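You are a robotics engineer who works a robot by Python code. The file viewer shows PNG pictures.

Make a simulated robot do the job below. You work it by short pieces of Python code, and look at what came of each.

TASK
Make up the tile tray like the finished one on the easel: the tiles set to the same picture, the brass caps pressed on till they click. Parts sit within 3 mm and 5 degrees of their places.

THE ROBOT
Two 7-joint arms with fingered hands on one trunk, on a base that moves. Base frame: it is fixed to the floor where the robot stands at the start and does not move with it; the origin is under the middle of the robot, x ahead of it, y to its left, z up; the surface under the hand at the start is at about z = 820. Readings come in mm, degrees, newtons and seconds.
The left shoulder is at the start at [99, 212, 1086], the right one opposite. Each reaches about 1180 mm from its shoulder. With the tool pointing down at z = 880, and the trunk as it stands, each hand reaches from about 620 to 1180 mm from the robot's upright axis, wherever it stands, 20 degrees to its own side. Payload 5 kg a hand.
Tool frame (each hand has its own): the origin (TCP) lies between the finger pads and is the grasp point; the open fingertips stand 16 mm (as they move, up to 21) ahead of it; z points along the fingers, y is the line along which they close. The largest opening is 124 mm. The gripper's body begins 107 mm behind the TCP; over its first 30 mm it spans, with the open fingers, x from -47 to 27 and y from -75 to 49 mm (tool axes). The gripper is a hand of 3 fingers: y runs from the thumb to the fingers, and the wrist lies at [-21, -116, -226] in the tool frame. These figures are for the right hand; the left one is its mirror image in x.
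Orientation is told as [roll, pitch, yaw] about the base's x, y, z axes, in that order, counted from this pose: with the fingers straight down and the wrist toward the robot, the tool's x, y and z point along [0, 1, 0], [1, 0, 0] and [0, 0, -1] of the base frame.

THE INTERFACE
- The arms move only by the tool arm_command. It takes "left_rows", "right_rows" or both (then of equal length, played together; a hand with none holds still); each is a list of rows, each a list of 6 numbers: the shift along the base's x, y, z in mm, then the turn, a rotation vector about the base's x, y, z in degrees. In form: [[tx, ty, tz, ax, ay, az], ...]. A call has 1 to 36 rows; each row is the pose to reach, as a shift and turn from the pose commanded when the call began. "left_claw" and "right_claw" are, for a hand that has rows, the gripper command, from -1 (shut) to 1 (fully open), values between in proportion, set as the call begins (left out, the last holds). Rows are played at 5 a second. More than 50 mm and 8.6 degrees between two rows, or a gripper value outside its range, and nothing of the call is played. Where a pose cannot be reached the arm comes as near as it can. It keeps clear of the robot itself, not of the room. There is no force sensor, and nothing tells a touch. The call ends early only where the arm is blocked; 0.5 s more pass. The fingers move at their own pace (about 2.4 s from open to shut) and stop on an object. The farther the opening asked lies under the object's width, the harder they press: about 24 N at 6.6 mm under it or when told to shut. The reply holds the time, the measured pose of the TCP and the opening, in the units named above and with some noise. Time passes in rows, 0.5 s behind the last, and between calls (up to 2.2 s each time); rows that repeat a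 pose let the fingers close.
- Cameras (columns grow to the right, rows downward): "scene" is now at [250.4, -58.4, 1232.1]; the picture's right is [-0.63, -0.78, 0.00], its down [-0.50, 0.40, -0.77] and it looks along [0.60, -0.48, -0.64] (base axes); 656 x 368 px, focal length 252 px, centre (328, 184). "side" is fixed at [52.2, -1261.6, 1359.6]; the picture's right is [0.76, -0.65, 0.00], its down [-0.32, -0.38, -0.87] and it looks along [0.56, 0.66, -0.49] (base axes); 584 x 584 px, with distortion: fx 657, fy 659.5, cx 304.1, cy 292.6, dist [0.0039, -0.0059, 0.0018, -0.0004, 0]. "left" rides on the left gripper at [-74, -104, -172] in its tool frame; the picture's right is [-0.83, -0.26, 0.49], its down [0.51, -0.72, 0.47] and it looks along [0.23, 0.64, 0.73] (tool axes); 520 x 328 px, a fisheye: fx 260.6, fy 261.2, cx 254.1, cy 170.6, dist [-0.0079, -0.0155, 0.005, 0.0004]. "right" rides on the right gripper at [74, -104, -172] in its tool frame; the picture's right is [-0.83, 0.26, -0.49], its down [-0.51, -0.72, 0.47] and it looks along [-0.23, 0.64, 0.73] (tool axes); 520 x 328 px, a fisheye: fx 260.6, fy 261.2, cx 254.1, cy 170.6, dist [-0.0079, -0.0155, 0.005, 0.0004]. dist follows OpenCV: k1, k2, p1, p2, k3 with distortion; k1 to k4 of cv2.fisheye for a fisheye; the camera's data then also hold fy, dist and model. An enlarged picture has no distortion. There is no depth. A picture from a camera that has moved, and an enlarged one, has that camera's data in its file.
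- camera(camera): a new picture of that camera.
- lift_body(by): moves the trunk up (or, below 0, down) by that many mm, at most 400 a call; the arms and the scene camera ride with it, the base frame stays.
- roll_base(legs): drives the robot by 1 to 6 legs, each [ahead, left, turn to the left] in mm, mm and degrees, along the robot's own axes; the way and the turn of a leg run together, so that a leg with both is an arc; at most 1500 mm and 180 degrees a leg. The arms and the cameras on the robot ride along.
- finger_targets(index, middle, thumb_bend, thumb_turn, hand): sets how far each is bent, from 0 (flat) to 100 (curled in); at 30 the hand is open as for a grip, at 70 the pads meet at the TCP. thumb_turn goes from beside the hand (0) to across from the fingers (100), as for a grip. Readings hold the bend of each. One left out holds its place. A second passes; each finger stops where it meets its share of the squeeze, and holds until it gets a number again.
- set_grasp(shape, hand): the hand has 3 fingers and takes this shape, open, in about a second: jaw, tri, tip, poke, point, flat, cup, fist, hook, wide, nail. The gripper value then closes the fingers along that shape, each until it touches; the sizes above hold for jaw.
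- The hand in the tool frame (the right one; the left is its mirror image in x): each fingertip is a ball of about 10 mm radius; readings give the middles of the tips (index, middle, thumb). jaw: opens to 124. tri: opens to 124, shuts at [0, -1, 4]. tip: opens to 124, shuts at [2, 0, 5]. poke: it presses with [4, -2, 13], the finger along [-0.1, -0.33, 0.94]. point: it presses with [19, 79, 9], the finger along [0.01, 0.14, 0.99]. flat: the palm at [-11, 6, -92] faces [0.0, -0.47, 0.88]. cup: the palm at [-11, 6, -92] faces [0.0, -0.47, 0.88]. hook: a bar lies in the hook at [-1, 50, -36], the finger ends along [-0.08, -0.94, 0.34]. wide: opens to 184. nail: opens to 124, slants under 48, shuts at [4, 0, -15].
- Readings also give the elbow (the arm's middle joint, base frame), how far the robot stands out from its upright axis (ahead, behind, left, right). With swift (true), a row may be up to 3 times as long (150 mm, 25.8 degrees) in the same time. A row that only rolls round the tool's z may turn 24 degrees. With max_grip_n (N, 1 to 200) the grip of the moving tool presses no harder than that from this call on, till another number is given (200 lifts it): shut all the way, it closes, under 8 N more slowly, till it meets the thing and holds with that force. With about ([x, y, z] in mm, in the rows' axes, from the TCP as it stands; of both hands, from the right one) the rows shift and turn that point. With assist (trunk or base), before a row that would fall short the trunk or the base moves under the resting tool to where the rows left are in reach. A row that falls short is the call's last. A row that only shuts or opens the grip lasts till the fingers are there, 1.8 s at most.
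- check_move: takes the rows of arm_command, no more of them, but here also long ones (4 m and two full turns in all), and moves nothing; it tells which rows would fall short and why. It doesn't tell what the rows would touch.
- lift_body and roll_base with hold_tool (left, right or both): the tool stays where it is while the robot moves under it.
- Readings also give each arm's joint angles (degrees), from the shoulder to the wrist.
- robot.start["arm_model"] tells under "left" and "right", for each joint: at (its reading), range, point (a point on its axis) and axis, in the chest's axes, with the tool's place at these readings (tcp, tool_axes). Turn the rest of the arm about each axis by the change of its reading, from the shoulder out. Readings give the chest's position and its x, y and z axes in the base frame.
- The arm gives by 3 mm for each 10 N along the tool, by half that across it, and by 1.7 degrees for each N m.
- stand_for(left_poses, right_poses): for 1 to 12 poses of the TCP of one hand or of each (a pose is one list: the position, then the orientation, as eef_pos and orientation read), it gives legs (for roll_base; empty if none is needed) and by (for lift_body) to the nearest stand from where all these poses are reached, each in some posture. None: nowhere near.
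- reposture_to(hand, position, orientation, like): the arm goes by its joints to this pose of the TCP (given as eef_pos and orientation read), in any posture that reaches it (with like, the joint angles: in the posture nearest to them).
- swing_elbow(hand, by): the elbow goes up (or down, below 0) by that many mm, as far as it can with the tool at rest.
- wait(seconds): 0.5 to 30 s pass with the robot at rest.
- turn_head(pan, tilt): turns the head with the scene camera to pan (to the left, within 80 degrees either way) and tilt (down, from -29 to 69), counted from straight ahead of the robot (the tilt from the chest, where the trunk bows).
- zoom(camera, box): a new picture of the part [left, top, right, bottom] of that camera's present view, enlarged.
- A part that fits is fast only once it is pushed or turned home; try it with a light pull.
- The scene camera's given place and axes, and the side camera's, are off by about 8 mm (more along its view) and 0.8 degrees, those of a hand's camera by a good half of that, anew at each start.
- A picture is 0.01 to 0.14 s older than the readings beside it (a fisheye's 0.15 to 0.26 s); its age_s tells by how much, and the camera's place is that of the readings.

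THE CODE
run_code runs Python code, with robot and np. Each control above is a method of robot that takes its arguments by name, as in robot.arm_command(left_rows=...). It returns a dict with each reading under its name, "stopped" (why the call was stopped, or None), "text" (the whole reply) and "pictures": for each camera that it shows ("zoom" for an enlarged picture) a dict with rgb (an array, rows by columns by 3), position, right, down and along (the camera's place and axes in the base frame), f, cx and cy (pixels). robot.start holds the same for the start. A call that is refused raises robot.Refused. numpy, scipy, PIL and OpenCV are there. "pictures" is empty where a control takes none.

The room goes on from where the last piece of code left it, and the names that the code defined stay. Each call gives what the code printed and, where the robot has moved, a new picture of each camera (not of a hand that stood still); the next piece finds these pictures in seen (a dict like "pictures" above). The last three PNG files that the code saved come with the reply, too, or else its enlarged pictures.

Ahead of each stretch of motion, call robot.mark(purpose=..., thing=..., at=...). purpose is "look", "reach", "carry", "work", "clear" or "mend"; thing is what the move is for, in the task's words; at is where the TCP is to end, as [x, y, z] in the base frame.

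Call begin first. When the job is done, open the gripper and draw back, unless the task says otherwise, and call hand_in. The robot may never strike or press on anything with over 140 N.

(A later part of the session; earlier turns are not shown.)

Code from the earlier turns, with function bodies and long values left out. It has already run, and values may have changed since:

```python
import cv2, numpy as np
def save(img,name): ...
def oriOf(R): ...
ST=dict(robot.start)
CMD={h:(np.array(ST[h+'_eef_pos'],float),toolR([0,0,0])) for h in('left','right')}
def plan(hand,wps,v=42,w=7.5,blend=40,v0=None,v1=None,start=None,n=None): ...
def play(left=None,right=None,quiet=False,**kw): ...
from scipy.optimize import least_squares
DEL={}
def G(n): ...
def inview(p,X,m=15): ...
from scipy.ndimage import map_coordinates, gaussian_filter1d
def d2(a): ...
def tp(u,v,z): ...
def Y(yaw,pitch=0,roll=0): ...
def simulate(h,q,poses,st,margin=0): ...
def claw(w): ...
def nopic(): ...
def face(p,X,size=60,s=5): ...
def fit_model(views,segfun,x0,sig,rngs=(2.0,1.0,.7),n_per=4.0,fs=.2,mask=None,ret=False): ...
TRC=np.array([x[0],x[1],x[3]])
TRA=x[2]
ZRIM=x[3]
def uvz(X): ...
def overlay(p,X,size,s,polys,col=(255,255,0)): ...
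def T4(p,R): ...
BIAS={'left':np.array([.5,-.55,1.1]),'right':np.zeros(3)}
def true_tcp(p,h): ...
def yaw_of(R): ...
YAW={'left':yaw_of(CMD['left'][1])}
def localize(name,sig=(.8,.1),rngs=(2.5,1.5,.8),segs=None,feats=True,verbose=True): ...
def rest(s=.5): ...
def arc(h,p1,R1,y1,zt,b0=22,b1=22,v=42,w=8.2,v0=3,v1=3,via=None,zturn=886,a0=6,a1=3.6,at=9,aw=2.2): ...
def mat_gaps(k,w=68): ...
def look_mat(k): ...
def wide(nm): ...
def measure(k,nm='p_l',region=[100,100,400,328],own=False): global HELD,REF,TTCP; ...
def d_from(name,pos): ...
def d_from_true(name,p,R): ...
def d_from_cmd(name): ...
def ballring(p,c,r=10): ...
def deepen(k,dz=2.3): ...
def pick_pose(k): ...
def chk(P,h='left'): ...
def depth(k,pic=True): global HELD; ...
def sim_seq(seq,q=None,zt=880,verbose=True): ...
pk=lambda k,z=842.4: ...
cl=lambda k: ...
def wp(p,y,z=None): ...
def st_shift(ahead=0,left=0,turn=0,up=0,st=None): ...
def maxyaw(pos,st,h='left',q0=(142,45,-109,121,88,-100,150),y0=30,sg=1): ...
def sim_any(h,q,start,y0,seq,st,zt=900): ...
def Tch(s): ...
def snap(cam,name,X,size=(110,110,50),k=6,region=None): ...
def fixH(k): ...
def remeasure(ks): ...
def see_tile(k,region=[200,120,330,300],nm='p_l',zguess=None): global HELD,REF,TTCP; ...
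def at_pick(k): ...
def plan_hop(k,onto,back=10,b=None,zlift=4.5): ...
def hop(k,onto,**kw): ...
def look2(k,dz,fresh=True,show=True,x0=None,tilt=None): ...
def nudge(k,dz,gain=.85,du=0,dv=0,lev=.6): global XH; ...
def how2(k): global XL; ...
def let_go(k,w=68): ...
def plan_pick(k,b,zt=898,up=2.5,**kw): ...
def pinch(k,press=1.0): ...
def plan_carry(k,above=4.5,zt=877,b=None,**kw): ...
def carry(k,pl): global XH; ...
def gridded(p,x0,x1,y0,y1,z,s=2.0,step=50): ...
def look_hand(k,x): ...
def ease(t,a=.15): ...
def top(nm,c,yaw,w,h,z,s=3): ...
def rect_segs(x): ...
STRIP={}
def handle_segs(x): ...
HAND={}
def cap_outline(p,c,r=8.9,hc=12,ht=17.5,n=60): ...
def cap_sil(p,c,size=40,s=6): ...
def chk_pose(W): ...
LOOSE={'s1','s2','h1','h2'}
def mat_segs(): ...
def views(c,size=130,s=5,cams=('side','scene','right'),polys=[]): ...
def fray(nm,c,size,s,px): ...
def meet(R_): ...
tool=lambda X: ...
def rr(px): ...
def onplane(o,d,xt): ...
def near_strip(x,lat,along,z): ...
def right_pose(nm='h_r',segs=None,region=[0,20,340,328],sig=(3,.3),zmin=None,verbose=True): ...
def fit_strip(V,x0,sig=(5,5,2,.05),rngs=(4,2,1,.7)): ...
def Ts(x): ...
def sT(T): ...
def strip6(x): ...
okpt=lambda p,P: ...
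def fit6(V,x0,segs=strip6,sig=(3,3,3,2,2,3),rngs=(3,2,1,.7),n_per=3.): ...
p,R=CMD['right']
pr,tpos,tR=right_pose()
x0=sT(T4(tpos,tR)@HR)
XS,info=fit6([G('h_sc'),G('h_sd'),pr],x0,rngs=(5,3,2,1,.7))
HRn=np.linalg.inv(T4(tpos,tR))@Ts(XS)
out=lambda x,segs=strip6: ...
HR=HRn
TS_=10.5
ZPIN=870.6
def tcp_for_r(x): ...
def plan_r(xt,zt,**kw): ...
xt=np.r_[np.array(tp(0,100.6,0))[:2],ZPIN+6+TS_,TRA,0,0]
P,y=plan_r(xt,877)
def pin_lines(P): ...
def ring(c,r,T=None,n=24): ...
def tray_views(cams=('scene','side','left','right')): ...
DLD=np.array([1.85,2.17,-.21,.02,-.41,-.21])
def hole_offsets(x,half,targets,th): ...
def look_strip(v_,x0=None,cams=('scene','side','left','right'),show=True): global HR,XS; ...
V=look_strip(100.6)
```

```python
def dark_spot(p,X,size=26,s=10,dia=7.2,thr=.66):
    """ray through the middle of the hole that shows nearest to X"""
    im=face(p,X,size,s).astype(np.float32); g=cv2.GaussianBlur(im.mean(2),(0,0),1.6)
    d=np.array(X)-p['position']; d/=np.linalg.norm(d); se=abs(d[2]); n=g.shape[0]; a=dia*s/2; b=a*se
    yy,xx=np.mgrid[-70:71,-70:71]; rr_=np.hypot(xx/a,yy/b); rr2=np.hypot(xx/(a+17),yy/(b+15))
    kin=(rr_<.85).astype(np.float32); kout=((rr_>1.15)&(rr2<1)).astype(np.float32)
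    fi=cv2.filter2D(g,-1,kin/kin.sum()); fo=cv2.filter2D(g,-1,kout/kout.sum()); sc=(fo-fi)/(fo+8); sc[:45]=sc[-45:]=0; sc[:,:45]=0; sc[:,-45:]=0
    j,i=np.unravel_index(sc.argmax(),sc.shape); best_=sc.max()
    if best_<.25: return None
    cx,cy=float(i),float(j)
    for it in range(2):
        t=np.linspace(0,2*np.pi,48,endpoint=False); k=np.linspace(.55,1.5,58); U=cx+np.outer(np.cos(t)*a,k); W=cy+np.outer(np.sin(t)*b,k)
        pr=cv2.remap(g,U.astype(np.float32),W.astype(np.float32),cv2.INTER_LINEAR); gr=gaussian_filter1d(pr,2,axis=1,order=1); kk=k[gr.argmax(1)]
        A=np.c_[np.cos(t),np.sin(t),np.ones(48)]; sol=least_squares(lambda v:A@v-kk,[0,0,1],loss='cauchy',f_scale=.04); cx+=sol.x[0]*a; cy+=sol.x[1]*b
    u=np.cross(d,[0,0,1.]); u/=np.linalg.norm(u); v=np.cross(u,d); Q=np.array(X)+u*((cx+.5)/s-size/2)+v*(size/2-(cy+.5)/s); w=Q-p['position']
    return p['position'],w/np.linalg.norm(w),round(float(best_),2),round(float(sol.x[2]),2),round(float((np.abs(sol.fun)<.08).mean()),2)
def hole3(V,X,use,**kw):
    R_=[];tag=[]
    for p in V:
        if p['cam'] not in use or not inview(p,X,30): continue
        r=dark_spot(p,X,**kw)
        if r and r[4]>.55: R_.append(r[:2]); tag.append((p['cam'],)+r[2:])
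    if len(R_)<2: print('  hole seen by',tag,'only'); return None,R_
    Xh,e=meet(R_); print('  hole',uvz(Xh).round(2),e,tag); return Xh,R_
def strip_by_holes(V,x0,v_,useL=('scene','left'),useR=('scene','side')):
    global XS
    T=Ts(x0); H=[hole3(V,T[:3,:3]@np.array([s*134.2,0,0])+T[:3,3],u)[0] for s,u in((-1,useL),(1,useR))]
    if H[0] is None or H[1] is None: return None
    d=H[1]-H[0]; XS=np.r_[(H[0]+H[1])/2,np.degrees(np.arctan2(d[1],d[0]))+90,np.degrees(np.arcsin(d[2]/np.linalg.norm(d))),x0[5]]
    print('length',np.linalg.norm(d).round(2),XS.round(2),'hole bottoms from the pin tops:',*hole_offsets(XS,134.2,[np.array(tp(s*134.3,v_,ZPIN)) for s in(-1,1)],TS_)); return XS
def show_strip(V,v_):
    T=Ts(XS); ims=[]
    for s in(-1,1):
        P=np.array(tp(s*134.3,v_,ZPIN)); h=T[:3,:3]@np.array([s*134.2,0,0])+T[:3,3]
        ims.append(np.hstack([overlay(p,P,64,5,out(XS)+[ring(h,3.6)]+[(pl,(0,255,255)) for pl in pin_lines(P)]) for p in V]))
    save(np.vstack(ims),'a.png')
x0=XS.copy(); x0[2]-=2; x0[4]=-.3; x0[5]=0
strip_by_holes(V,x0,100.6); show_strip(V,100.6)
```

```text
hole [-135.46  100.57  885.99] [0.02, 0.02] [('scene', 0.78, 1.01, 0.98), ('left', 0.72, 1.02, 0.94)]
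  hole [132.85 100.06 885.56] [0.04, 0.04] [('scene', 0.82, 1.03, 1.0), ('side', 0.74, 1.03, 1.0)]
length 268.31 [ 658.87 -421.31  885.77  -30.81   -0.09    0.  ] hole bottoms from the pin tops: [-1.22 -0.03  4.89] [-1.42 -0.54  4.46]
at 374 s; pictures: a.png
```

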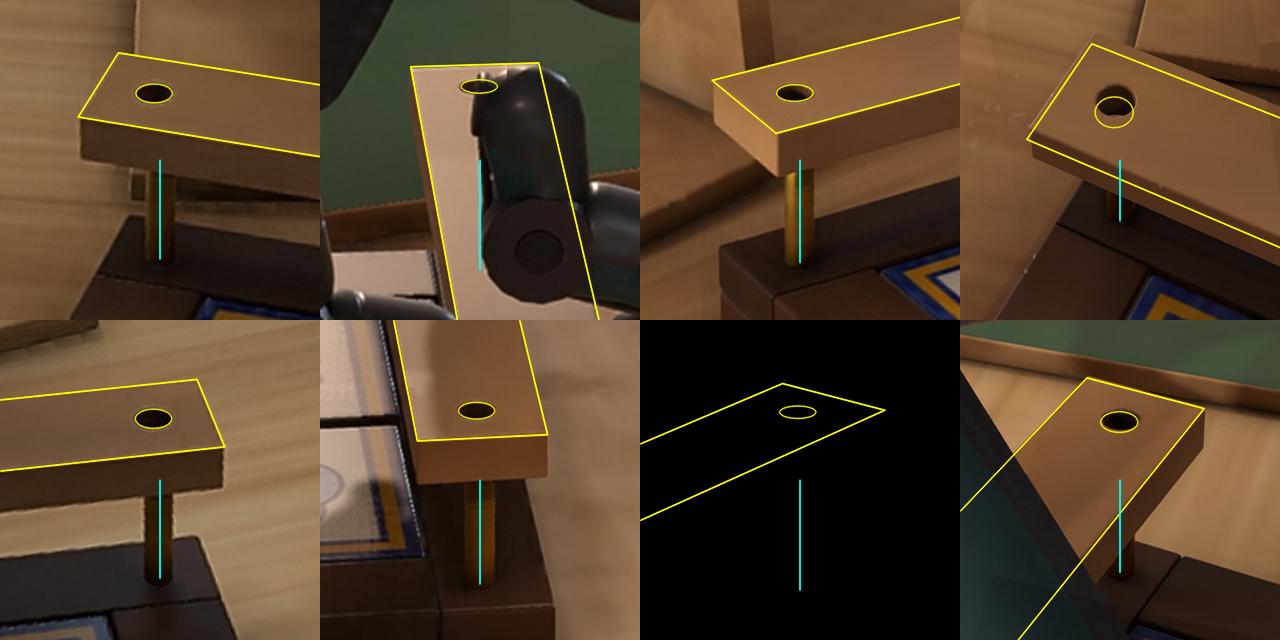

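```python
def moved_r(xf,xt):
    D=Ts(xt)@np.linalg.inv(Ts(xf)); T=D@T4(*CMD['right']); return T[:3,3],T[:3,:3]
def strip_down(v_,zb,fr,lev=1.):
    """strip to the pins with its underside at zb"""
    xt=np.r_[np.array(tp(0,v_,0))[:2],zb+TS_,TRA,XS[4]*(1-lev),XS[5]]; p,R=moved_r(XS,xt); d=XS[2]-xt[2]
    robot.mark(purpose='carry',thing='wooden strip',at=p.round().tolist())
    play(right=[(p+[0,0,d*f],R) for f in fr]); rest(); print(ST['right_fingertips'])
    V=tray_views(('scene','side','left')); strip_by_holes(V,xt,v_); show_strip(V,v_); return V
V=strip_down(100.6,ZPIN-5.5,(.92,.75,.6,.45,.3,.14,0))
```

```text
t=375.7 right pos [659.8, -426.3, 860.3] ori [-0.6, -1.7, -32.2] w 20.8 | err [ 2.2  1.3 -1.3] [-0.1 -0.3 -0.2] q [-45, 132, 78, 114, 55, -83, 92]
[[5.0, 17.1, -14.0], [-12.8, -2.9, -69.4], [2.7, -24.3, -17.0]]
  hole [-133.89  101.15  876.26] [0.06, 0.06] [('scene', 0.8, 1.01, 1.0), ('left', 0.73, 1.02, 0.92)]
  hole [134.41 100.82 875.67] [0.08, 0.08] [('scene', 0.82, 1.03, 1.0), ('side', 0.75, 1.03, 1.0)]
length 268.31 [ 658.65 -423.    875.97  -30.78   -0.13    0.  ] hole bottoms from the pin tops: [ 0.34  0.55 -4.84] [ 0.14  0.22 -5.43]
at 376 s; pictures: scene, right, side, a.png
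```

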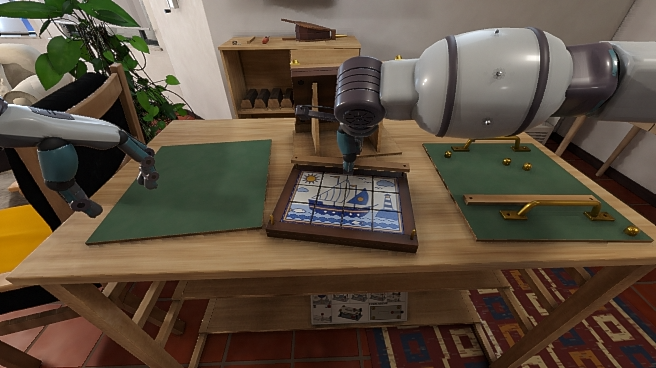

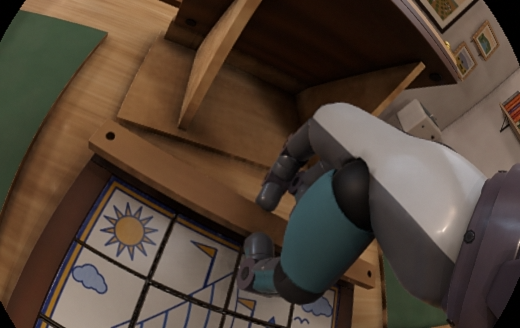

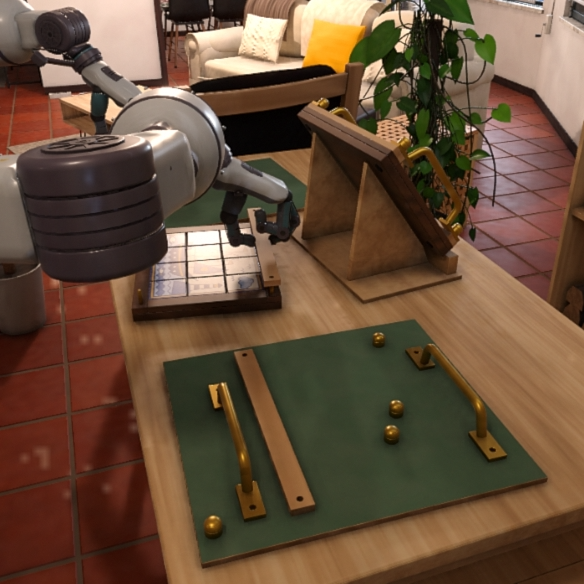

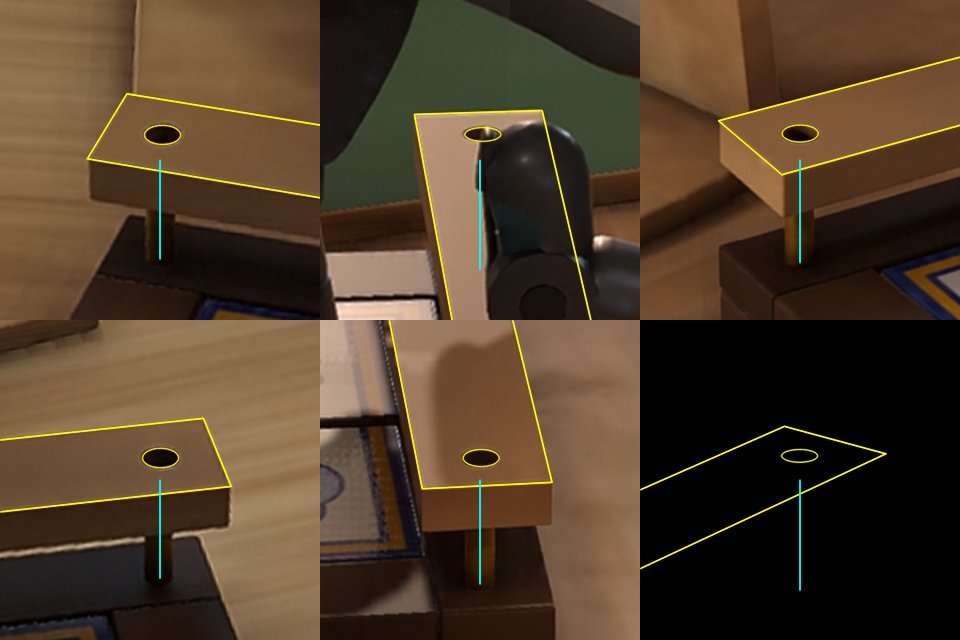

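```python
def strip_seat(v_,w=36):
    global XS
    xt=np.r_[np.array(tp(0,v_,0))[:2],ZRIM+.5+TS_,TRA,0,XS[5]]; p,R=moved_r(XS,xt); d=XS[2]-xt[2]
    robot.mark(purpose='carry',thing='wooden strip',at=p.round().tolist())
    play(right=[(p+[0,0,d*f],R) for f in(.9,.72,.5,.28,.11,0)])
    V=tray_views(('scene','side','left')); XS,info=fit6(V,xt,sig=(.6,.6,3,.2,1,.5),rngs=(2.5,1.5,.8)); print('strip top over the rim',round(XS[2]-ZRIM,2),XS.round(2),info['cnt'].tolist()); show_strip(V,v_)
    if abs(XS[2]-ZRIM-TS_)<2 and abs(XS[4])<.6:
        robot.mark(purpose='clear',thing='wooden strip',at=(p+[0,0,40]).round().tolist())
        play(right=[CMD['right']],right_claw=claw(w)); V=tray_views(('scene','side','left'))
        XS,info=fit6(V,xt-[0,0,.5,0,0,0],sig=(.6,.6,3,.2,1,.5),rngs=(2,1.2,.8)); print('let go: top over the rim',round(XS[2]-ZRIM,2),(uvz(XS[:3])-[0,v_,0]).round(2),XS.round(2),info['cnt'].tolist()); show_strip(V,v_)
strip_seat(100.6)
```

```text
t=377.9 right pos [658.4, -425.2, 843.4] ori [-0.9, -1.7, -32.0] w 20.7 | err [1.  2.  0.1] [-0.2 -0.2 -0.1] q [-47, 132, 78, 114, 53, -83, 92]
strip top over the rim 11.06 [ 657.84 -423.02  857.68  -30.73   -0.16    0.43] [[0, 87, 6, 89], [6, 44, 7, 85], [0, 61, 7, 52]]
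t=379.4 right pos [658.4, -425.1, 843.5] ori [-0.9, -1.7, -32.0] w 36.8 | err [1.  2.1 0.2] [-0.2 -0.2 -0.1] q [-47, 132, 78, 114, 53, -83, 92]
let go: top over the rim 9.91 [  0.38  -0.4  856.54] [ 657.91 -422.7   856.54  -30.75   -0.01   -0.16] [[1, 80, 7, 89], [6, 57, 7, 97], [0, 60, 7, 57]]
at 379 s; pictures: scene, right, side, a.png
```

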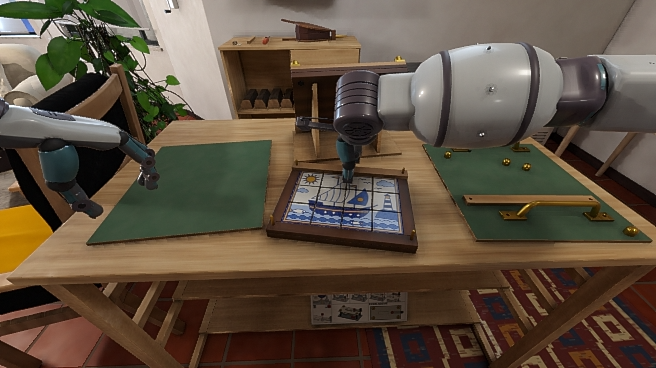

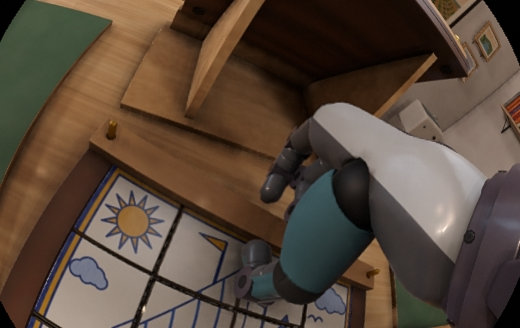

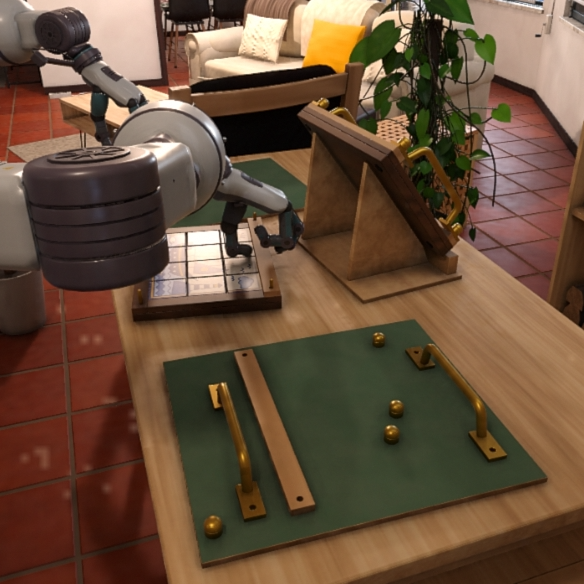

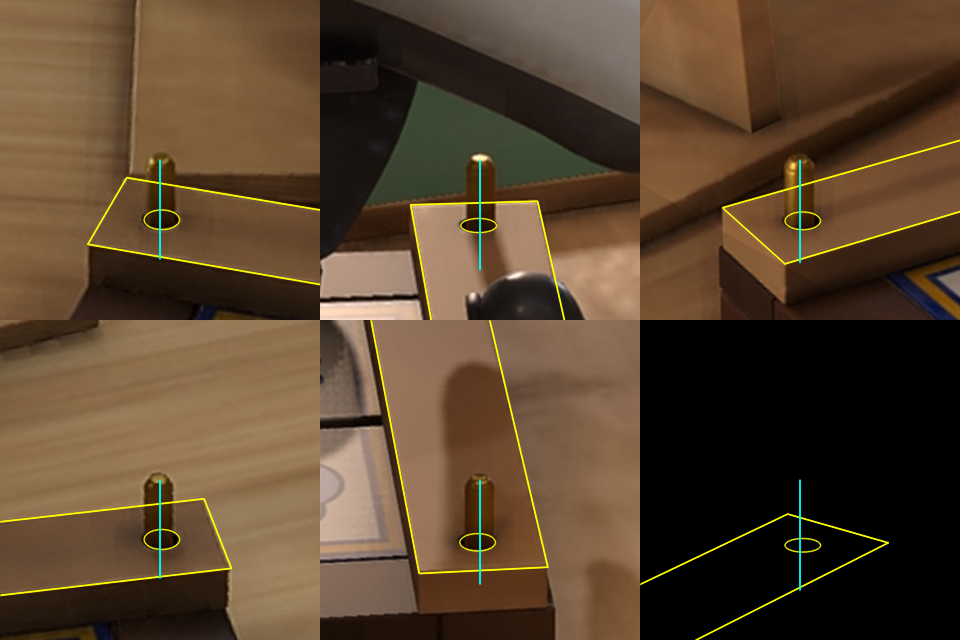

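```python
SEATED={'s1':XS.copy()}; TS_=10.1; ZPIN=871.0
ESR=[(CMD['right'][0].copy(),np.array([1.2,2.0,-2.2]))]
p,R=CMD['right']; x=STRIP['s2']
P=plan('right',[(p+[0,0,32],R,12),(p+[0,0,52]-d2(TRA)*22+d2(TRA-90)*25,R)],v=30,v0=4,v1=20); print(len(P))
robot.mark(purpose='clear',thing='wooden strip',at=P[-1][0].round().tolist()); play(right=P,quiet=True)
BIAS['right']=np.array([.8,.9,-.8]); LAT=44.6
tgt=near_strip(x,LAT,0,892)
P=arc('right',tgt,Y(x[2]),x[2],903,v=42,v0=10,v1=3,b0=5,b1=10); print(len(P),simulate('right',np.array(ST['right_joint angles']),P,ST))
if chk(P,'right'):
    robot.mark(purpose='reach',thing='wooden strip',at=near_strip(x,LAT,0,841).round().tolist())
    play(right=P,right_claw=1); YAW['right']=x[2]; rest(); print(ST['right_fingertips'],ST['right_elbow'])
    pr,tpos,tR=right_pose(); print('lat, along',((tpos[:2]-x[:2])@np.c_[d2(x[2])[:2],d2(x[2]+90)[:2]]).round(2))
    cV=tpos+tR@[0,-60,-15]
    for i,im in enumerate(views(cV,130,5,cams=('side','scene'))): save(im,f'v{i}.png')
```

```text
5
15 (array([-39.72,  85.77,  80.19, 115.14,  68.98, -64.17,  38.3 ]), 0.2, 67, 204, 7)
every row is in reach
t=384.3 right pos [455.3, -778.5, 893.3] ori [-0.1, 0.2, -23.5] w 111.6 | err [1.9 0.5 0.5] [-0.   0.2 -0.2] q [-34, 86, 75, 115, 69, -65, 39]
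[[0.1, 70.9, 3.3], [-13.0, -4.2, -57.4], [-0.9, -71.9, 2.0]] [-99.7, -799.8, 1081.4]
  h_r d [-0.47 -1.2  -0.08 -0.14  0.18 -0.03] rim [ 4 80  0 66  0  0  0  0] div 244 of 274 feats 0
true tcp [ 454.68 -778.05  892.59] -cmd [ 1.27  0.9  -0.21] [ -0.18   0.03 -23.46]
lat, along [45.03  0.19]
at 389 s; pictures: scene, right, side, v0.png, v1.png
```

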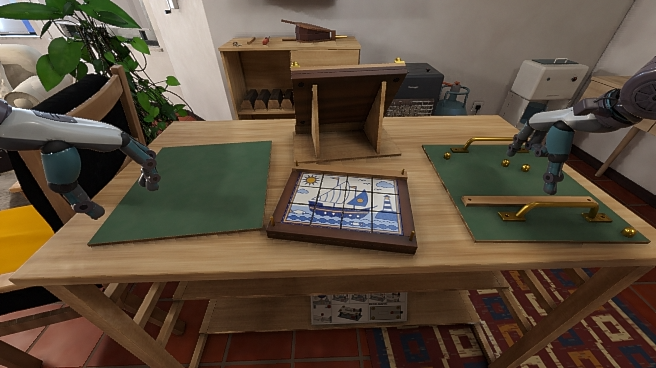

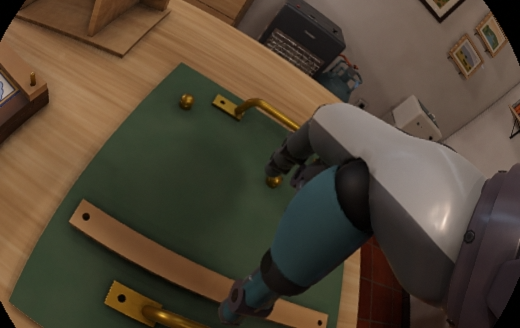

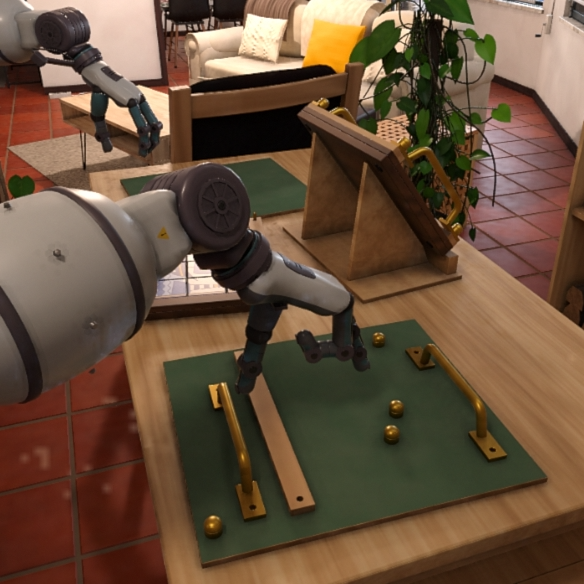

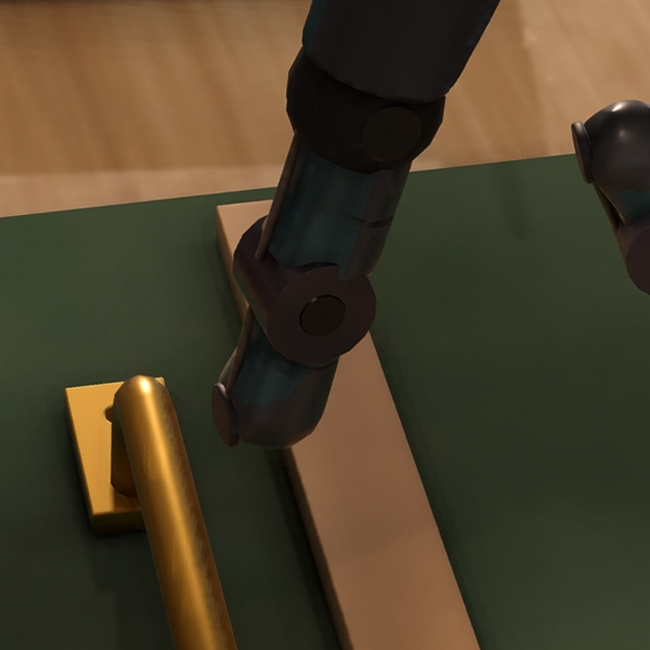

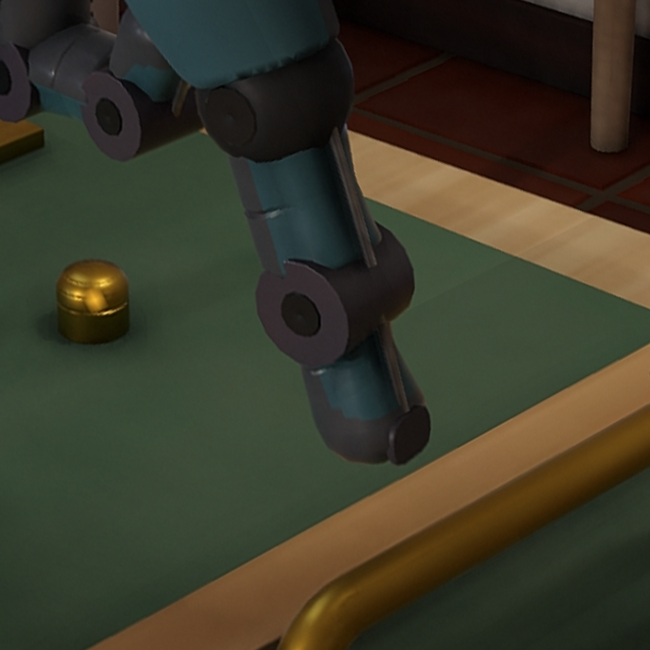

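```python
BIAS['right']=tpos-CMD['right'][0]; BIAS['right'][2]=-.8; R=CMD['right'][1]; x=STRIP['s2']; L0=44.9
W=[(L0,886),(L0,876),(L0,864),(L0,853),(L0+.3,846),(L0+2,843),(L0+7,842.8),(L0+15,842.8),(L0+24,842.8),(L0+31,842.8),(L0+35,842.8),(L0+36.5,842.8)]
P=[(near_strip(x,l,0,z),R) for l,z in W]
robot.mark(purpose='work',thing='wooden strip',at=P[-1][0].round().tolist())
play(right=P)
snap('scene','h_sc',None,region=[430,150,620,235]); snap('side','h_sd',None,region=[190,330,390,535])
x0=STRIP['s2'].copy(); x0[:2]+=d2(x0[2])[:2]*32.5
T=Ts(np.r_[x0[:2],838.2,x0[2],0,0]); H=[hole3([G('h_sc'),G('h_sd')],T[:3,:3]@np.array([s*134.2,0,0])+T[:3,3],('scene','side'),size=40,s=8) for s in(-1,1)]
print([None if h[0] is None else h[0].round(1) for h in H])
xh,info=fit_model([G('h_sc'),G('h_sd')],handle_segs,HAND['h2'],[2,2,1,.01,.01,.01,.01],rngs=(1.5,1,.7),n_per=2,mask=okpt); print('handle moved',(xh-HAND['h2'])[:3].round(2))
save(top('h_sc',x0,x0[2],340,140,838.2,3),'a.png')
```

```text
t=392.4 right pos [489.0, -793.2, 843.4] ori [-0.1, 0.2, -23.5] w 111.1 | err [ 2.3  0.3 -0.2] [-0.   0.2 -0.2] q [-36, 90, 69, 110, 66, -57, 40]
  hole [278.1   75.52 838.08] [0.41, 0.41] [('scene', 0.77, 1.01, 0.94), ('side', 0.8, 1.04, 1.0)]
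  hole [542.87 116.39 838.12] [0.07, 0.07] [('scene', 0.73, 1.01, 0.98), ('side', 0.77, 1.02, 1.0)]
[array([ 494.9, -648.9,  838.1]), array([ 394.8, -897.4,  838.1])]
handle moved [-0.11 -0.05  0.02]
at 394 s; pictures: scene, right, side, a.png
```

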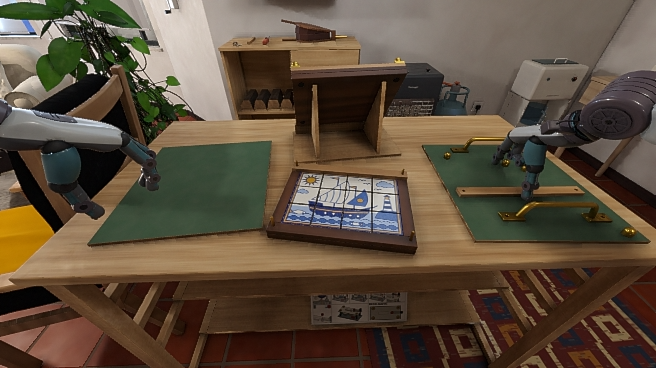

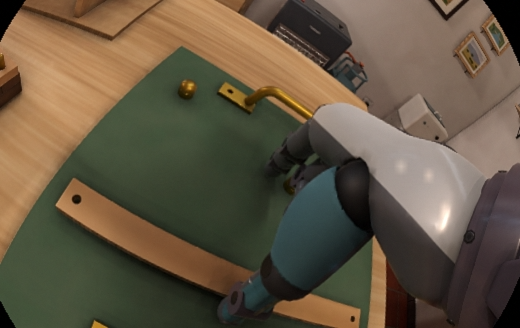

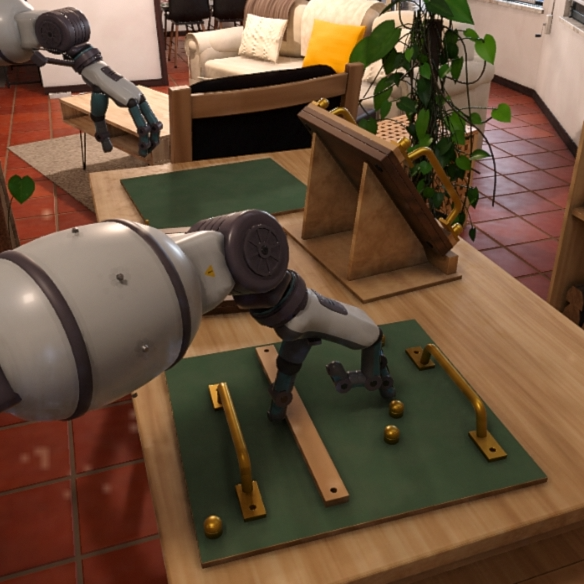

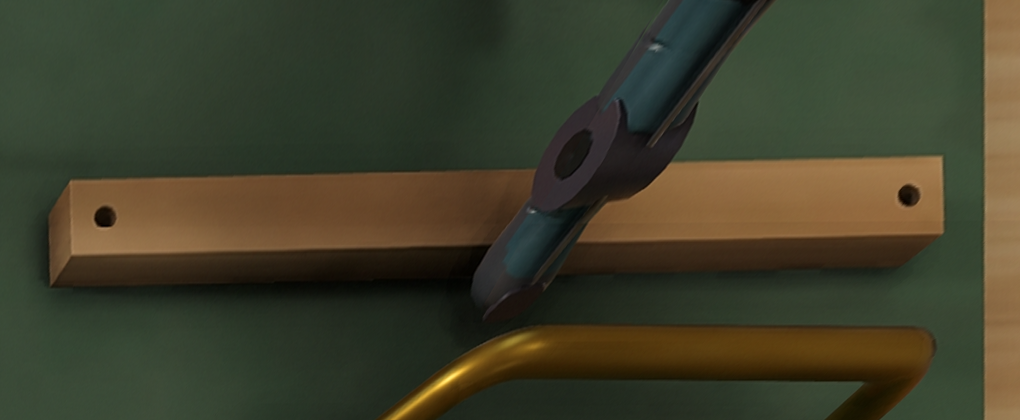

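```python
xs,info=fit_strip([G('h_sc'),G('h_sd')],np.r_[444.85,-773.15,-21.9,838.2],rngs=(2,1,.7)); STRIP['s2']=xs; print(xs.round(2)); x=xs
BIAS['right']=np.array([1.2,.9,-.6]); R=Y(x[2]); ZN=821.85
W=[(45,847),(40,853),(32,855),(23,855),(15,855),(8,854),(3,852),(1,848),(0.5,842),(0.5,835),(0.5,829),(0.5,825),(0.5,ZN+.6)]
P=[(near_strip(x,l,-3.5,z),R) for l,z in W]
robot.mark(purpose='reach',thing='wooden strip',at=P[-1][0].round().tolist())
play(right=P,right_claw=claw(38)); YAW['right']=x[2]; rest(); print(ST['right_fingertips'])
pr,tpos,tR=right_pose(); print('lat, along',((tpos[:2]-x[:2])@np.c_[d2(x[2])[:2],d2(x[2]+90)[:2]]).round(2))
save(np.hstack(views(np.r_[tpos[:2],842],130,4,cams=('side','scene'))),'a.png')
```

```text
[ 444.99 -773.11  -22.    838.12  145.73   12.89]
t=396.7 right pos [444.2, -775.1, 826.5] ori [-0.1, 0.1, -21.9] w 42.7 | err [1.3 2.3 3.4] [-0.1  0.1  0.1] q [-34, 85, 67, 116, 64, -57, 40]
[[4.0, 28.0, -15.7], [-12.5, -4.8, -58.1], [2.8, -30.3, -16.5]]
  h_r d [-4.85  1.27 -2.11  0.26  0.72  0.13] rim [ 0 55  0 55  0  0  0  0] div 197 of 199 feats 0
true tcp [ 443.01 -773.72  822.63] -cmd [ 0.08  3.72 -0.42] [ -0.37  -0.61 -22.31]
lat, along [-1.6 -1.3]
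at 397 s; pictures: scene, right, side, a.png
```

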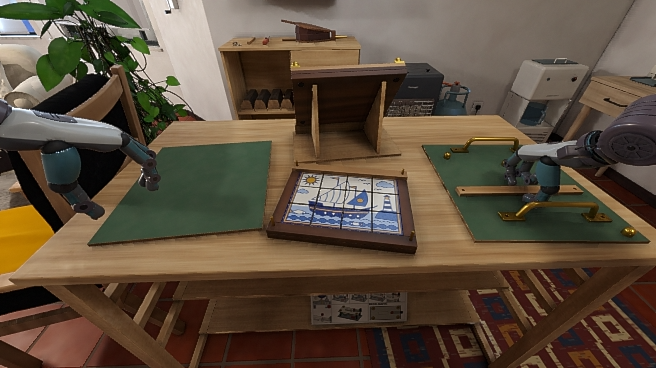

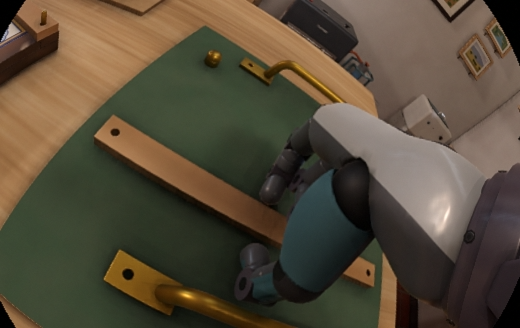

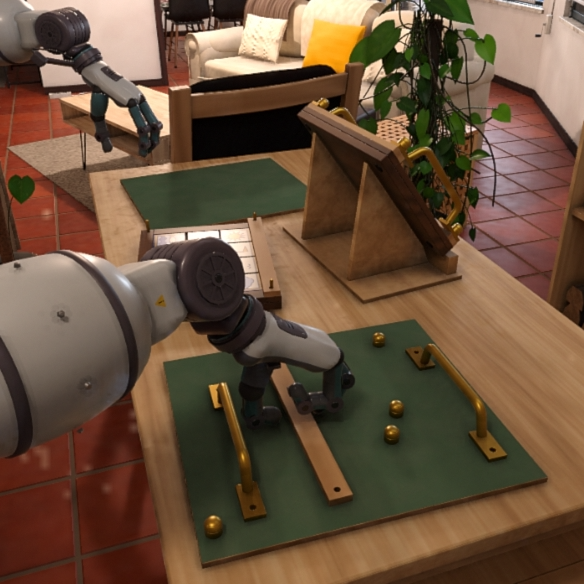

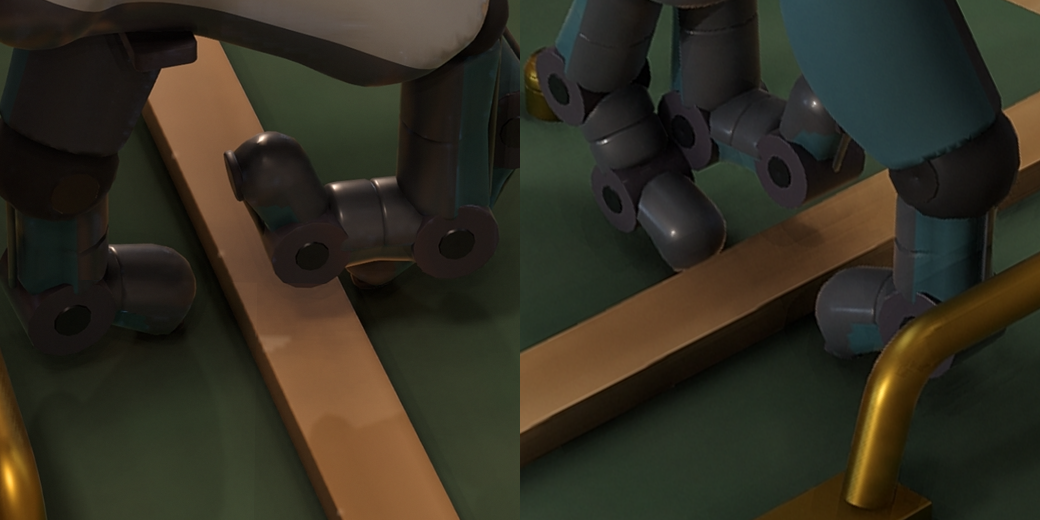

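```python
def check_mat():
    snap('scene','h_sc',None,region=[430,135,656,245]); snap('side','h_sd',None,region=[190,325,520,545]); V=[G('h_sc'),G('h_sd')]
    for k in sorted(LOOSE):
        if k[0]=='s':
            xs,info=fit_strip(V,STRIP[k],rngs=(4,2,1,.7)); print(k,'moved',(xs-STRIP[k])[:3].round(2),info['ok'],'/',info['n']); STRIP[k]=xs
        else:
            xh,info=fit_model(V,handle_segs,HAND[k],[4,4,2,.01,.01,.01,.01],rngs=(3,1.5,1,.7),n_per=2,mask=okpt); print(k,'moved',(xh-HAND[k])[:3].round(2),info['ok'],'/',info['n']); HAND[k]=xh
    return V
V=check_mat(); pr,tpos,tR=right_pose(); x=STRIP['s2']; print('lat, along',((tpos[:2]-x[:2])@np.c_[d2(x[2])[:2],d2(x[2]+90)[:2]]).round(2),ST['right_eef_pos'],ST['right_gripper_width'])
polys=[np.array([s[0],s[1]]) for s in mat_segs()]
save(np.hstack([overlay(G(n),[430,-760,835],330,1.9,polys) for n in('h_sc','h_r')]),'a.png')
```

```text
h1 moved [ 0.05 -0.04  0.02] 145 / 147
h2 moved [ 0.08 -0.04  0.02] 190 / 215
s2 moved [ 3.27 -1.43  0.13] 255 / 264
  h_r d [ 0.87 -1.82 -1.96 -0.13 -0.08 -0.18] rim [ 0 56  0 56  0  0  0  0] div 244 of 250 feats 0
true tcp [ 444.21 -775.95  824.94] -cmd [1.27 1.5  1.89] [ -0.08   0.19 -21.9 ]
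lat, along [-3.23 -2.8 ] [444.0, -776.8, 821.3] 37.7
at 397 s; pictures: a.png
```

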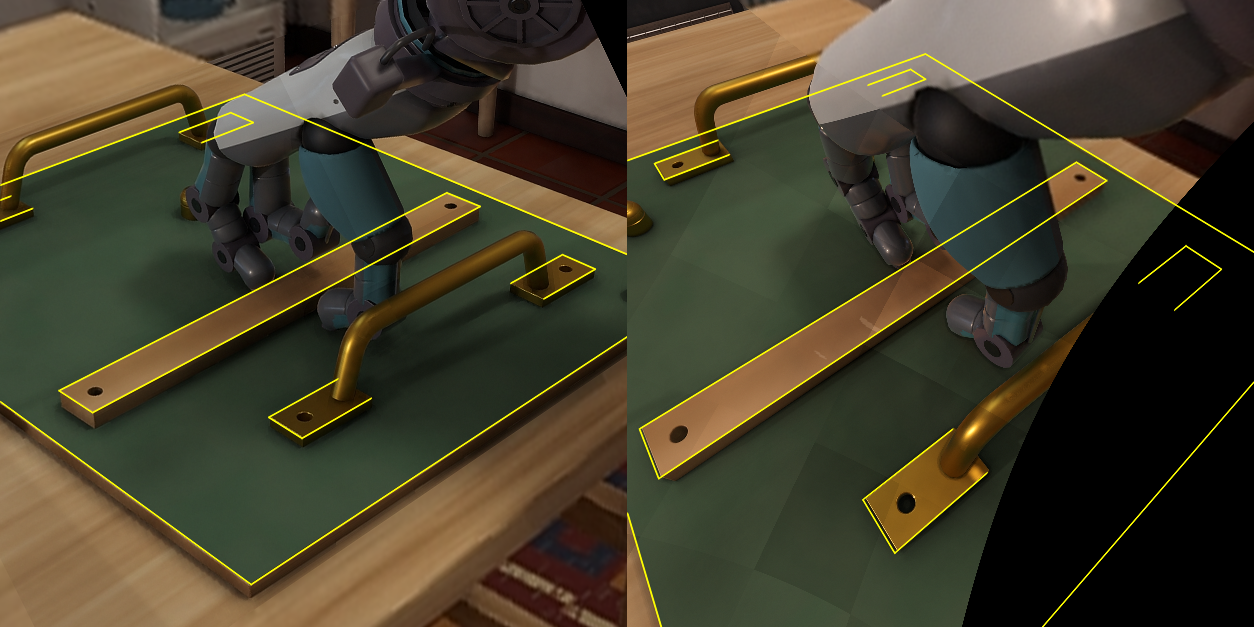

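```python
cV=tpos+tR@[0,0,-15]
ims=views(cV,140,6,cams=('side','scene'))
for i,im in enumerate(ims): save(im,f'v{i}.png')
```

```text
at 397 s; pictures: v0.png, v1.png
```

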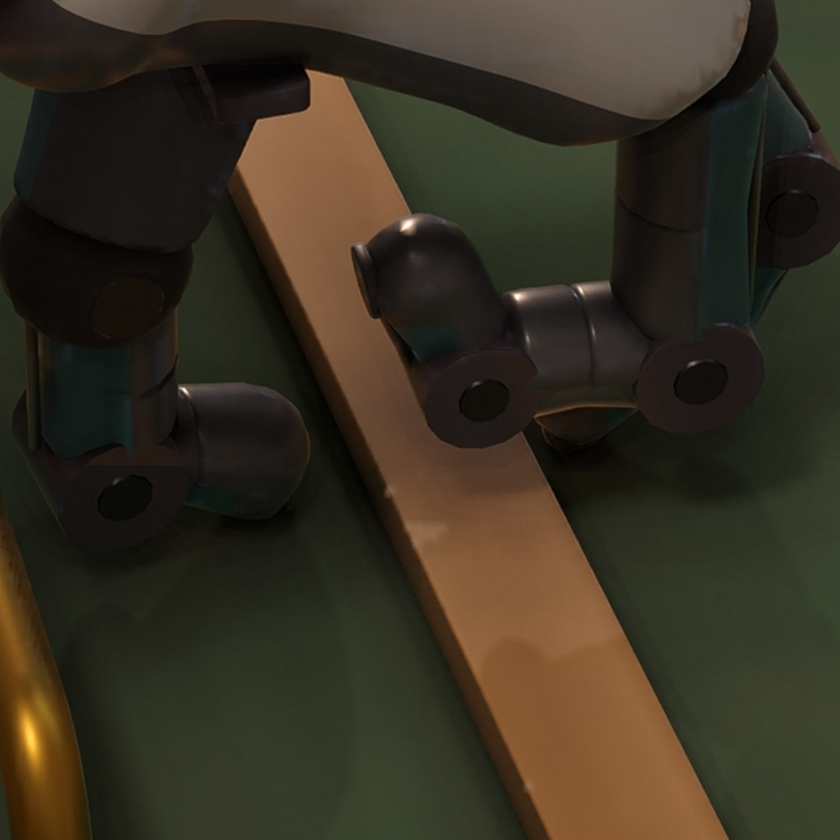

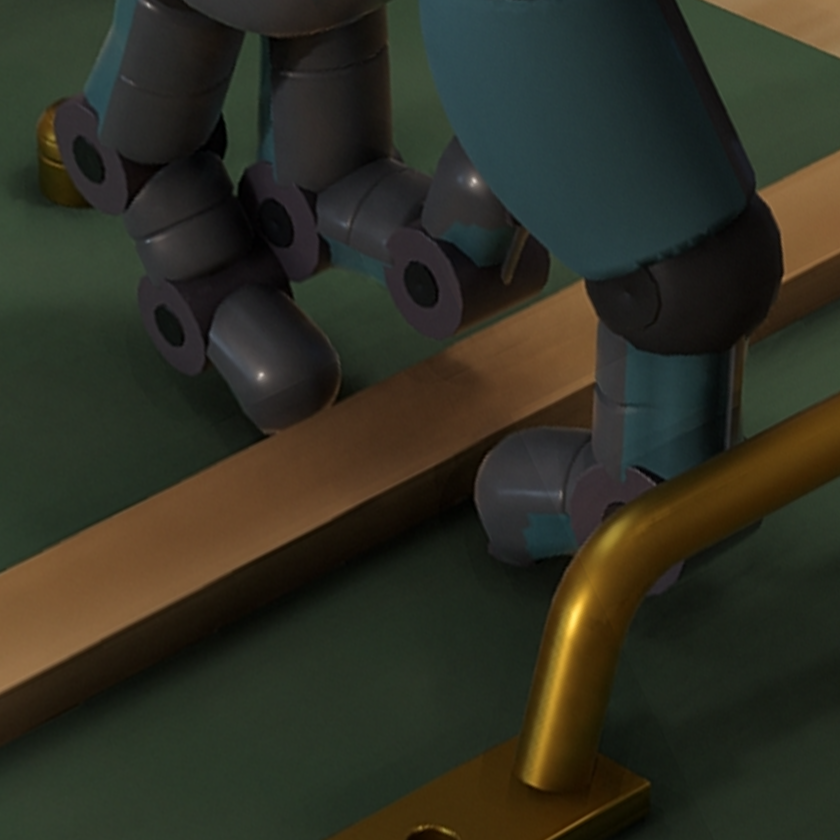

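```python
for nm,a,b in(('dip',(484,400),(421,283)),('pip',(701,381),(274,222))):
    o1,d1=fray('t_side',cV,140,6,a); o2,d2_=fray('t_scene',cV,140,6,b); ex=tR[:,0]
    sol=np.linalg.solve(np.c_[d1,-d2_,ex],o2-o1); A=o1+sol[0]*d1; B=o2+sol[1]*d2_
    print(nm,'width',sol[2].round(1),'world z',A[2].round(2),'tool',((A-tpos)@tR).round(1),((B-tpos)@tR).round(1))
```

```text
dip width 22.0 world z 863.49 tool [-25.4   2.9 -38.5] [ -3.4   2.9 -38.5]
pip width 24.5 world z 861.15 tool [-28.5  38.7 -36.3] [ -4.   38.7 -36.3]
at 397 s; pictures: none, as the robot has not moved
```

```python
p,R=CMD['right']; x=STRIP['s2']; q=p+d2(x[2])*3.7-d2(x[2]+90)*.7; zc=p[2]-3.05
play(right=[(np.r_[(p[:2]+q[:2])/2,zc+1],R),(np.r_[q[:2],zc-.3],R)],quiet=True)
play(right=[(np.r_[q[:2],zc+d],R) for d in(-1.1,-1.3,-1.3,-1.3,-1.0)],right_claw=-1,max_grip_n=5); print(ST['right_fingertips'])
LOOSE.discard('s2'); pr,tpos,tR=right_pose(zmin=821.3)
def strip_on_mat(x0):
    global XS
    snap('scene','h_sc',None,region=[430,150,620,235]); snap('side','h_sd',None,region=[190,330,390,535]); V=[G('h_sc'),G('h_sd')]
    XS,info=fit6(V,x0,rngs=(4,2,1,.7)); print(XS.round(2),info['cnt'].tolist()); return V
strip_on_mat(np.r_[x[:2],838.2,x[2],0,0]); HR=np.linalg.inv(T4(tpos,tR))@Ts(XS); print('in hand',HR[:3,3].round(2)); nopic()
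```

```text
t=399.6 right pos [448.5, -778.8, 823.0] ori [0.1, -0.3, -22.1] w 25.6 | err [2.4 0.7 4. ] [-0.  -0.3 -0.1] q [-34, 85, 66, 115, 64, -56, 40]
[[4.9, 21.2, -15.4], [-13.4, -5.0, -60.8], [2.6, -22.2, -17.5]]
  h_r d [ 0.76 -0.97  0.91  0.19  0.08  0.07] rim [ 0  0  0  0 12 15  0  0] div 218 of 219 feats 0
true tcp [ 449.21 -779.6   821.83] -cmd [ 3.1  -0.13  2.83] [  0.03  -0.22 -22.  ]
[ 451.98 -775.88  838.14  -21.97   -0.02    0.07] [[8, 81, 8, 75], [8, 71, 4, 74]]
in hand [  4.51   1.24 -16.31]
at 400 s; pictures: scene, right, side, n.png
```

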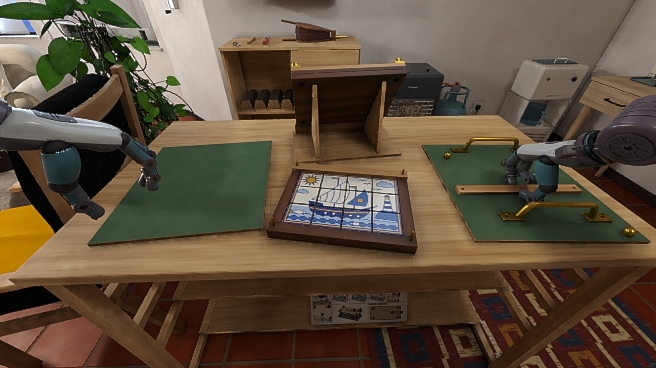

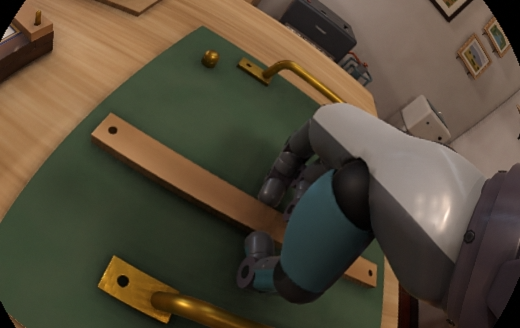

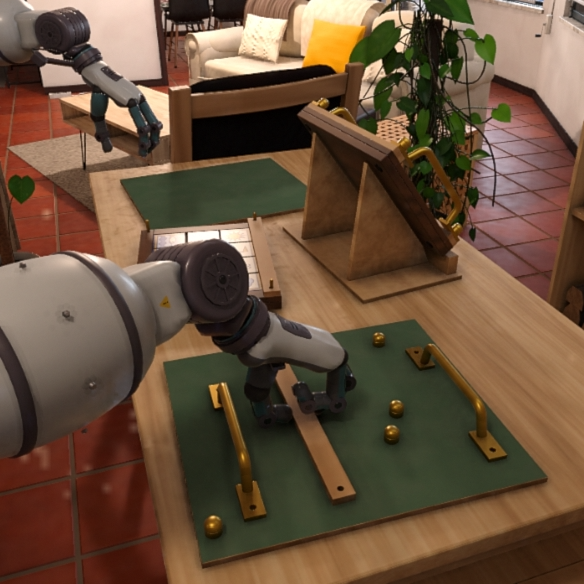

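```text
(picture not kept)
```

```python
p,R=CMD['right']
robot.mark(purpose='carry',thing='wooden strip',at=(p+[0,0,13]).round().tolist())
play(right=[(p+[0,0,z],R) for z in (.7,1.5,2.4,3.5,5.5,8.5,13)]); rest(); print(ST['right_fingertips'])
pr,tpos,tR=right_pose()
V=strip_on_mat(sT(T4(tpos,tR)@HR)); print('pred',sT(T4(tpos,tR)@HR).round(2))
HRn=np.linalg.inv(T4(tpos,tR))@Ts(XS); print(HRn.round(3))
save(np.hstack([overlay(v,XS[:3],330,2.5,out(XS)) for v in V]),'a.png')
```

```text
t=401.4 right pos [449.5, -778.6, 833.1] ori [-0.1, 0.1, -21.9] w 22.9 | err [3.4 0.9 1.1] [-0.1  0.1  0.1] q [-34, 85, 67, 115, 65, -58, 39]
[[4.7, 21.1, -14.7], [-12.9, -3.9, -68.6], [2.6, -22.2, -17.5]]
  h_r d [ 1.09 -0.97  1.09 -0.09 -0.07 -0.23] rim [ 0  0  0  0 11 15  0  0] div 221 of 222 feats 0
true tcp [ 448.31 -779.8   831.49] -cmd [ 2.2  -0.33 -0.51] [ -0.12   0.16 -21.85]
[ 450.72 -776.49  847.7   -20.64    0.48   -0.14] [[0, 81, 8, 75], [8, 63, 6, 70]]
pred [ 451.19 -776.07  847.78  -21.83    0.14   -0.3 ]
[[ -1.     0.02   0.01   3.94]
 [  0.02   1.    -0.     0.95]
 [ -0.01  -0.    -1.   -16.22]
 [  0.     0.     0.     1.  ]]
at 402 s; pictures: scene, right, side, a.png
```

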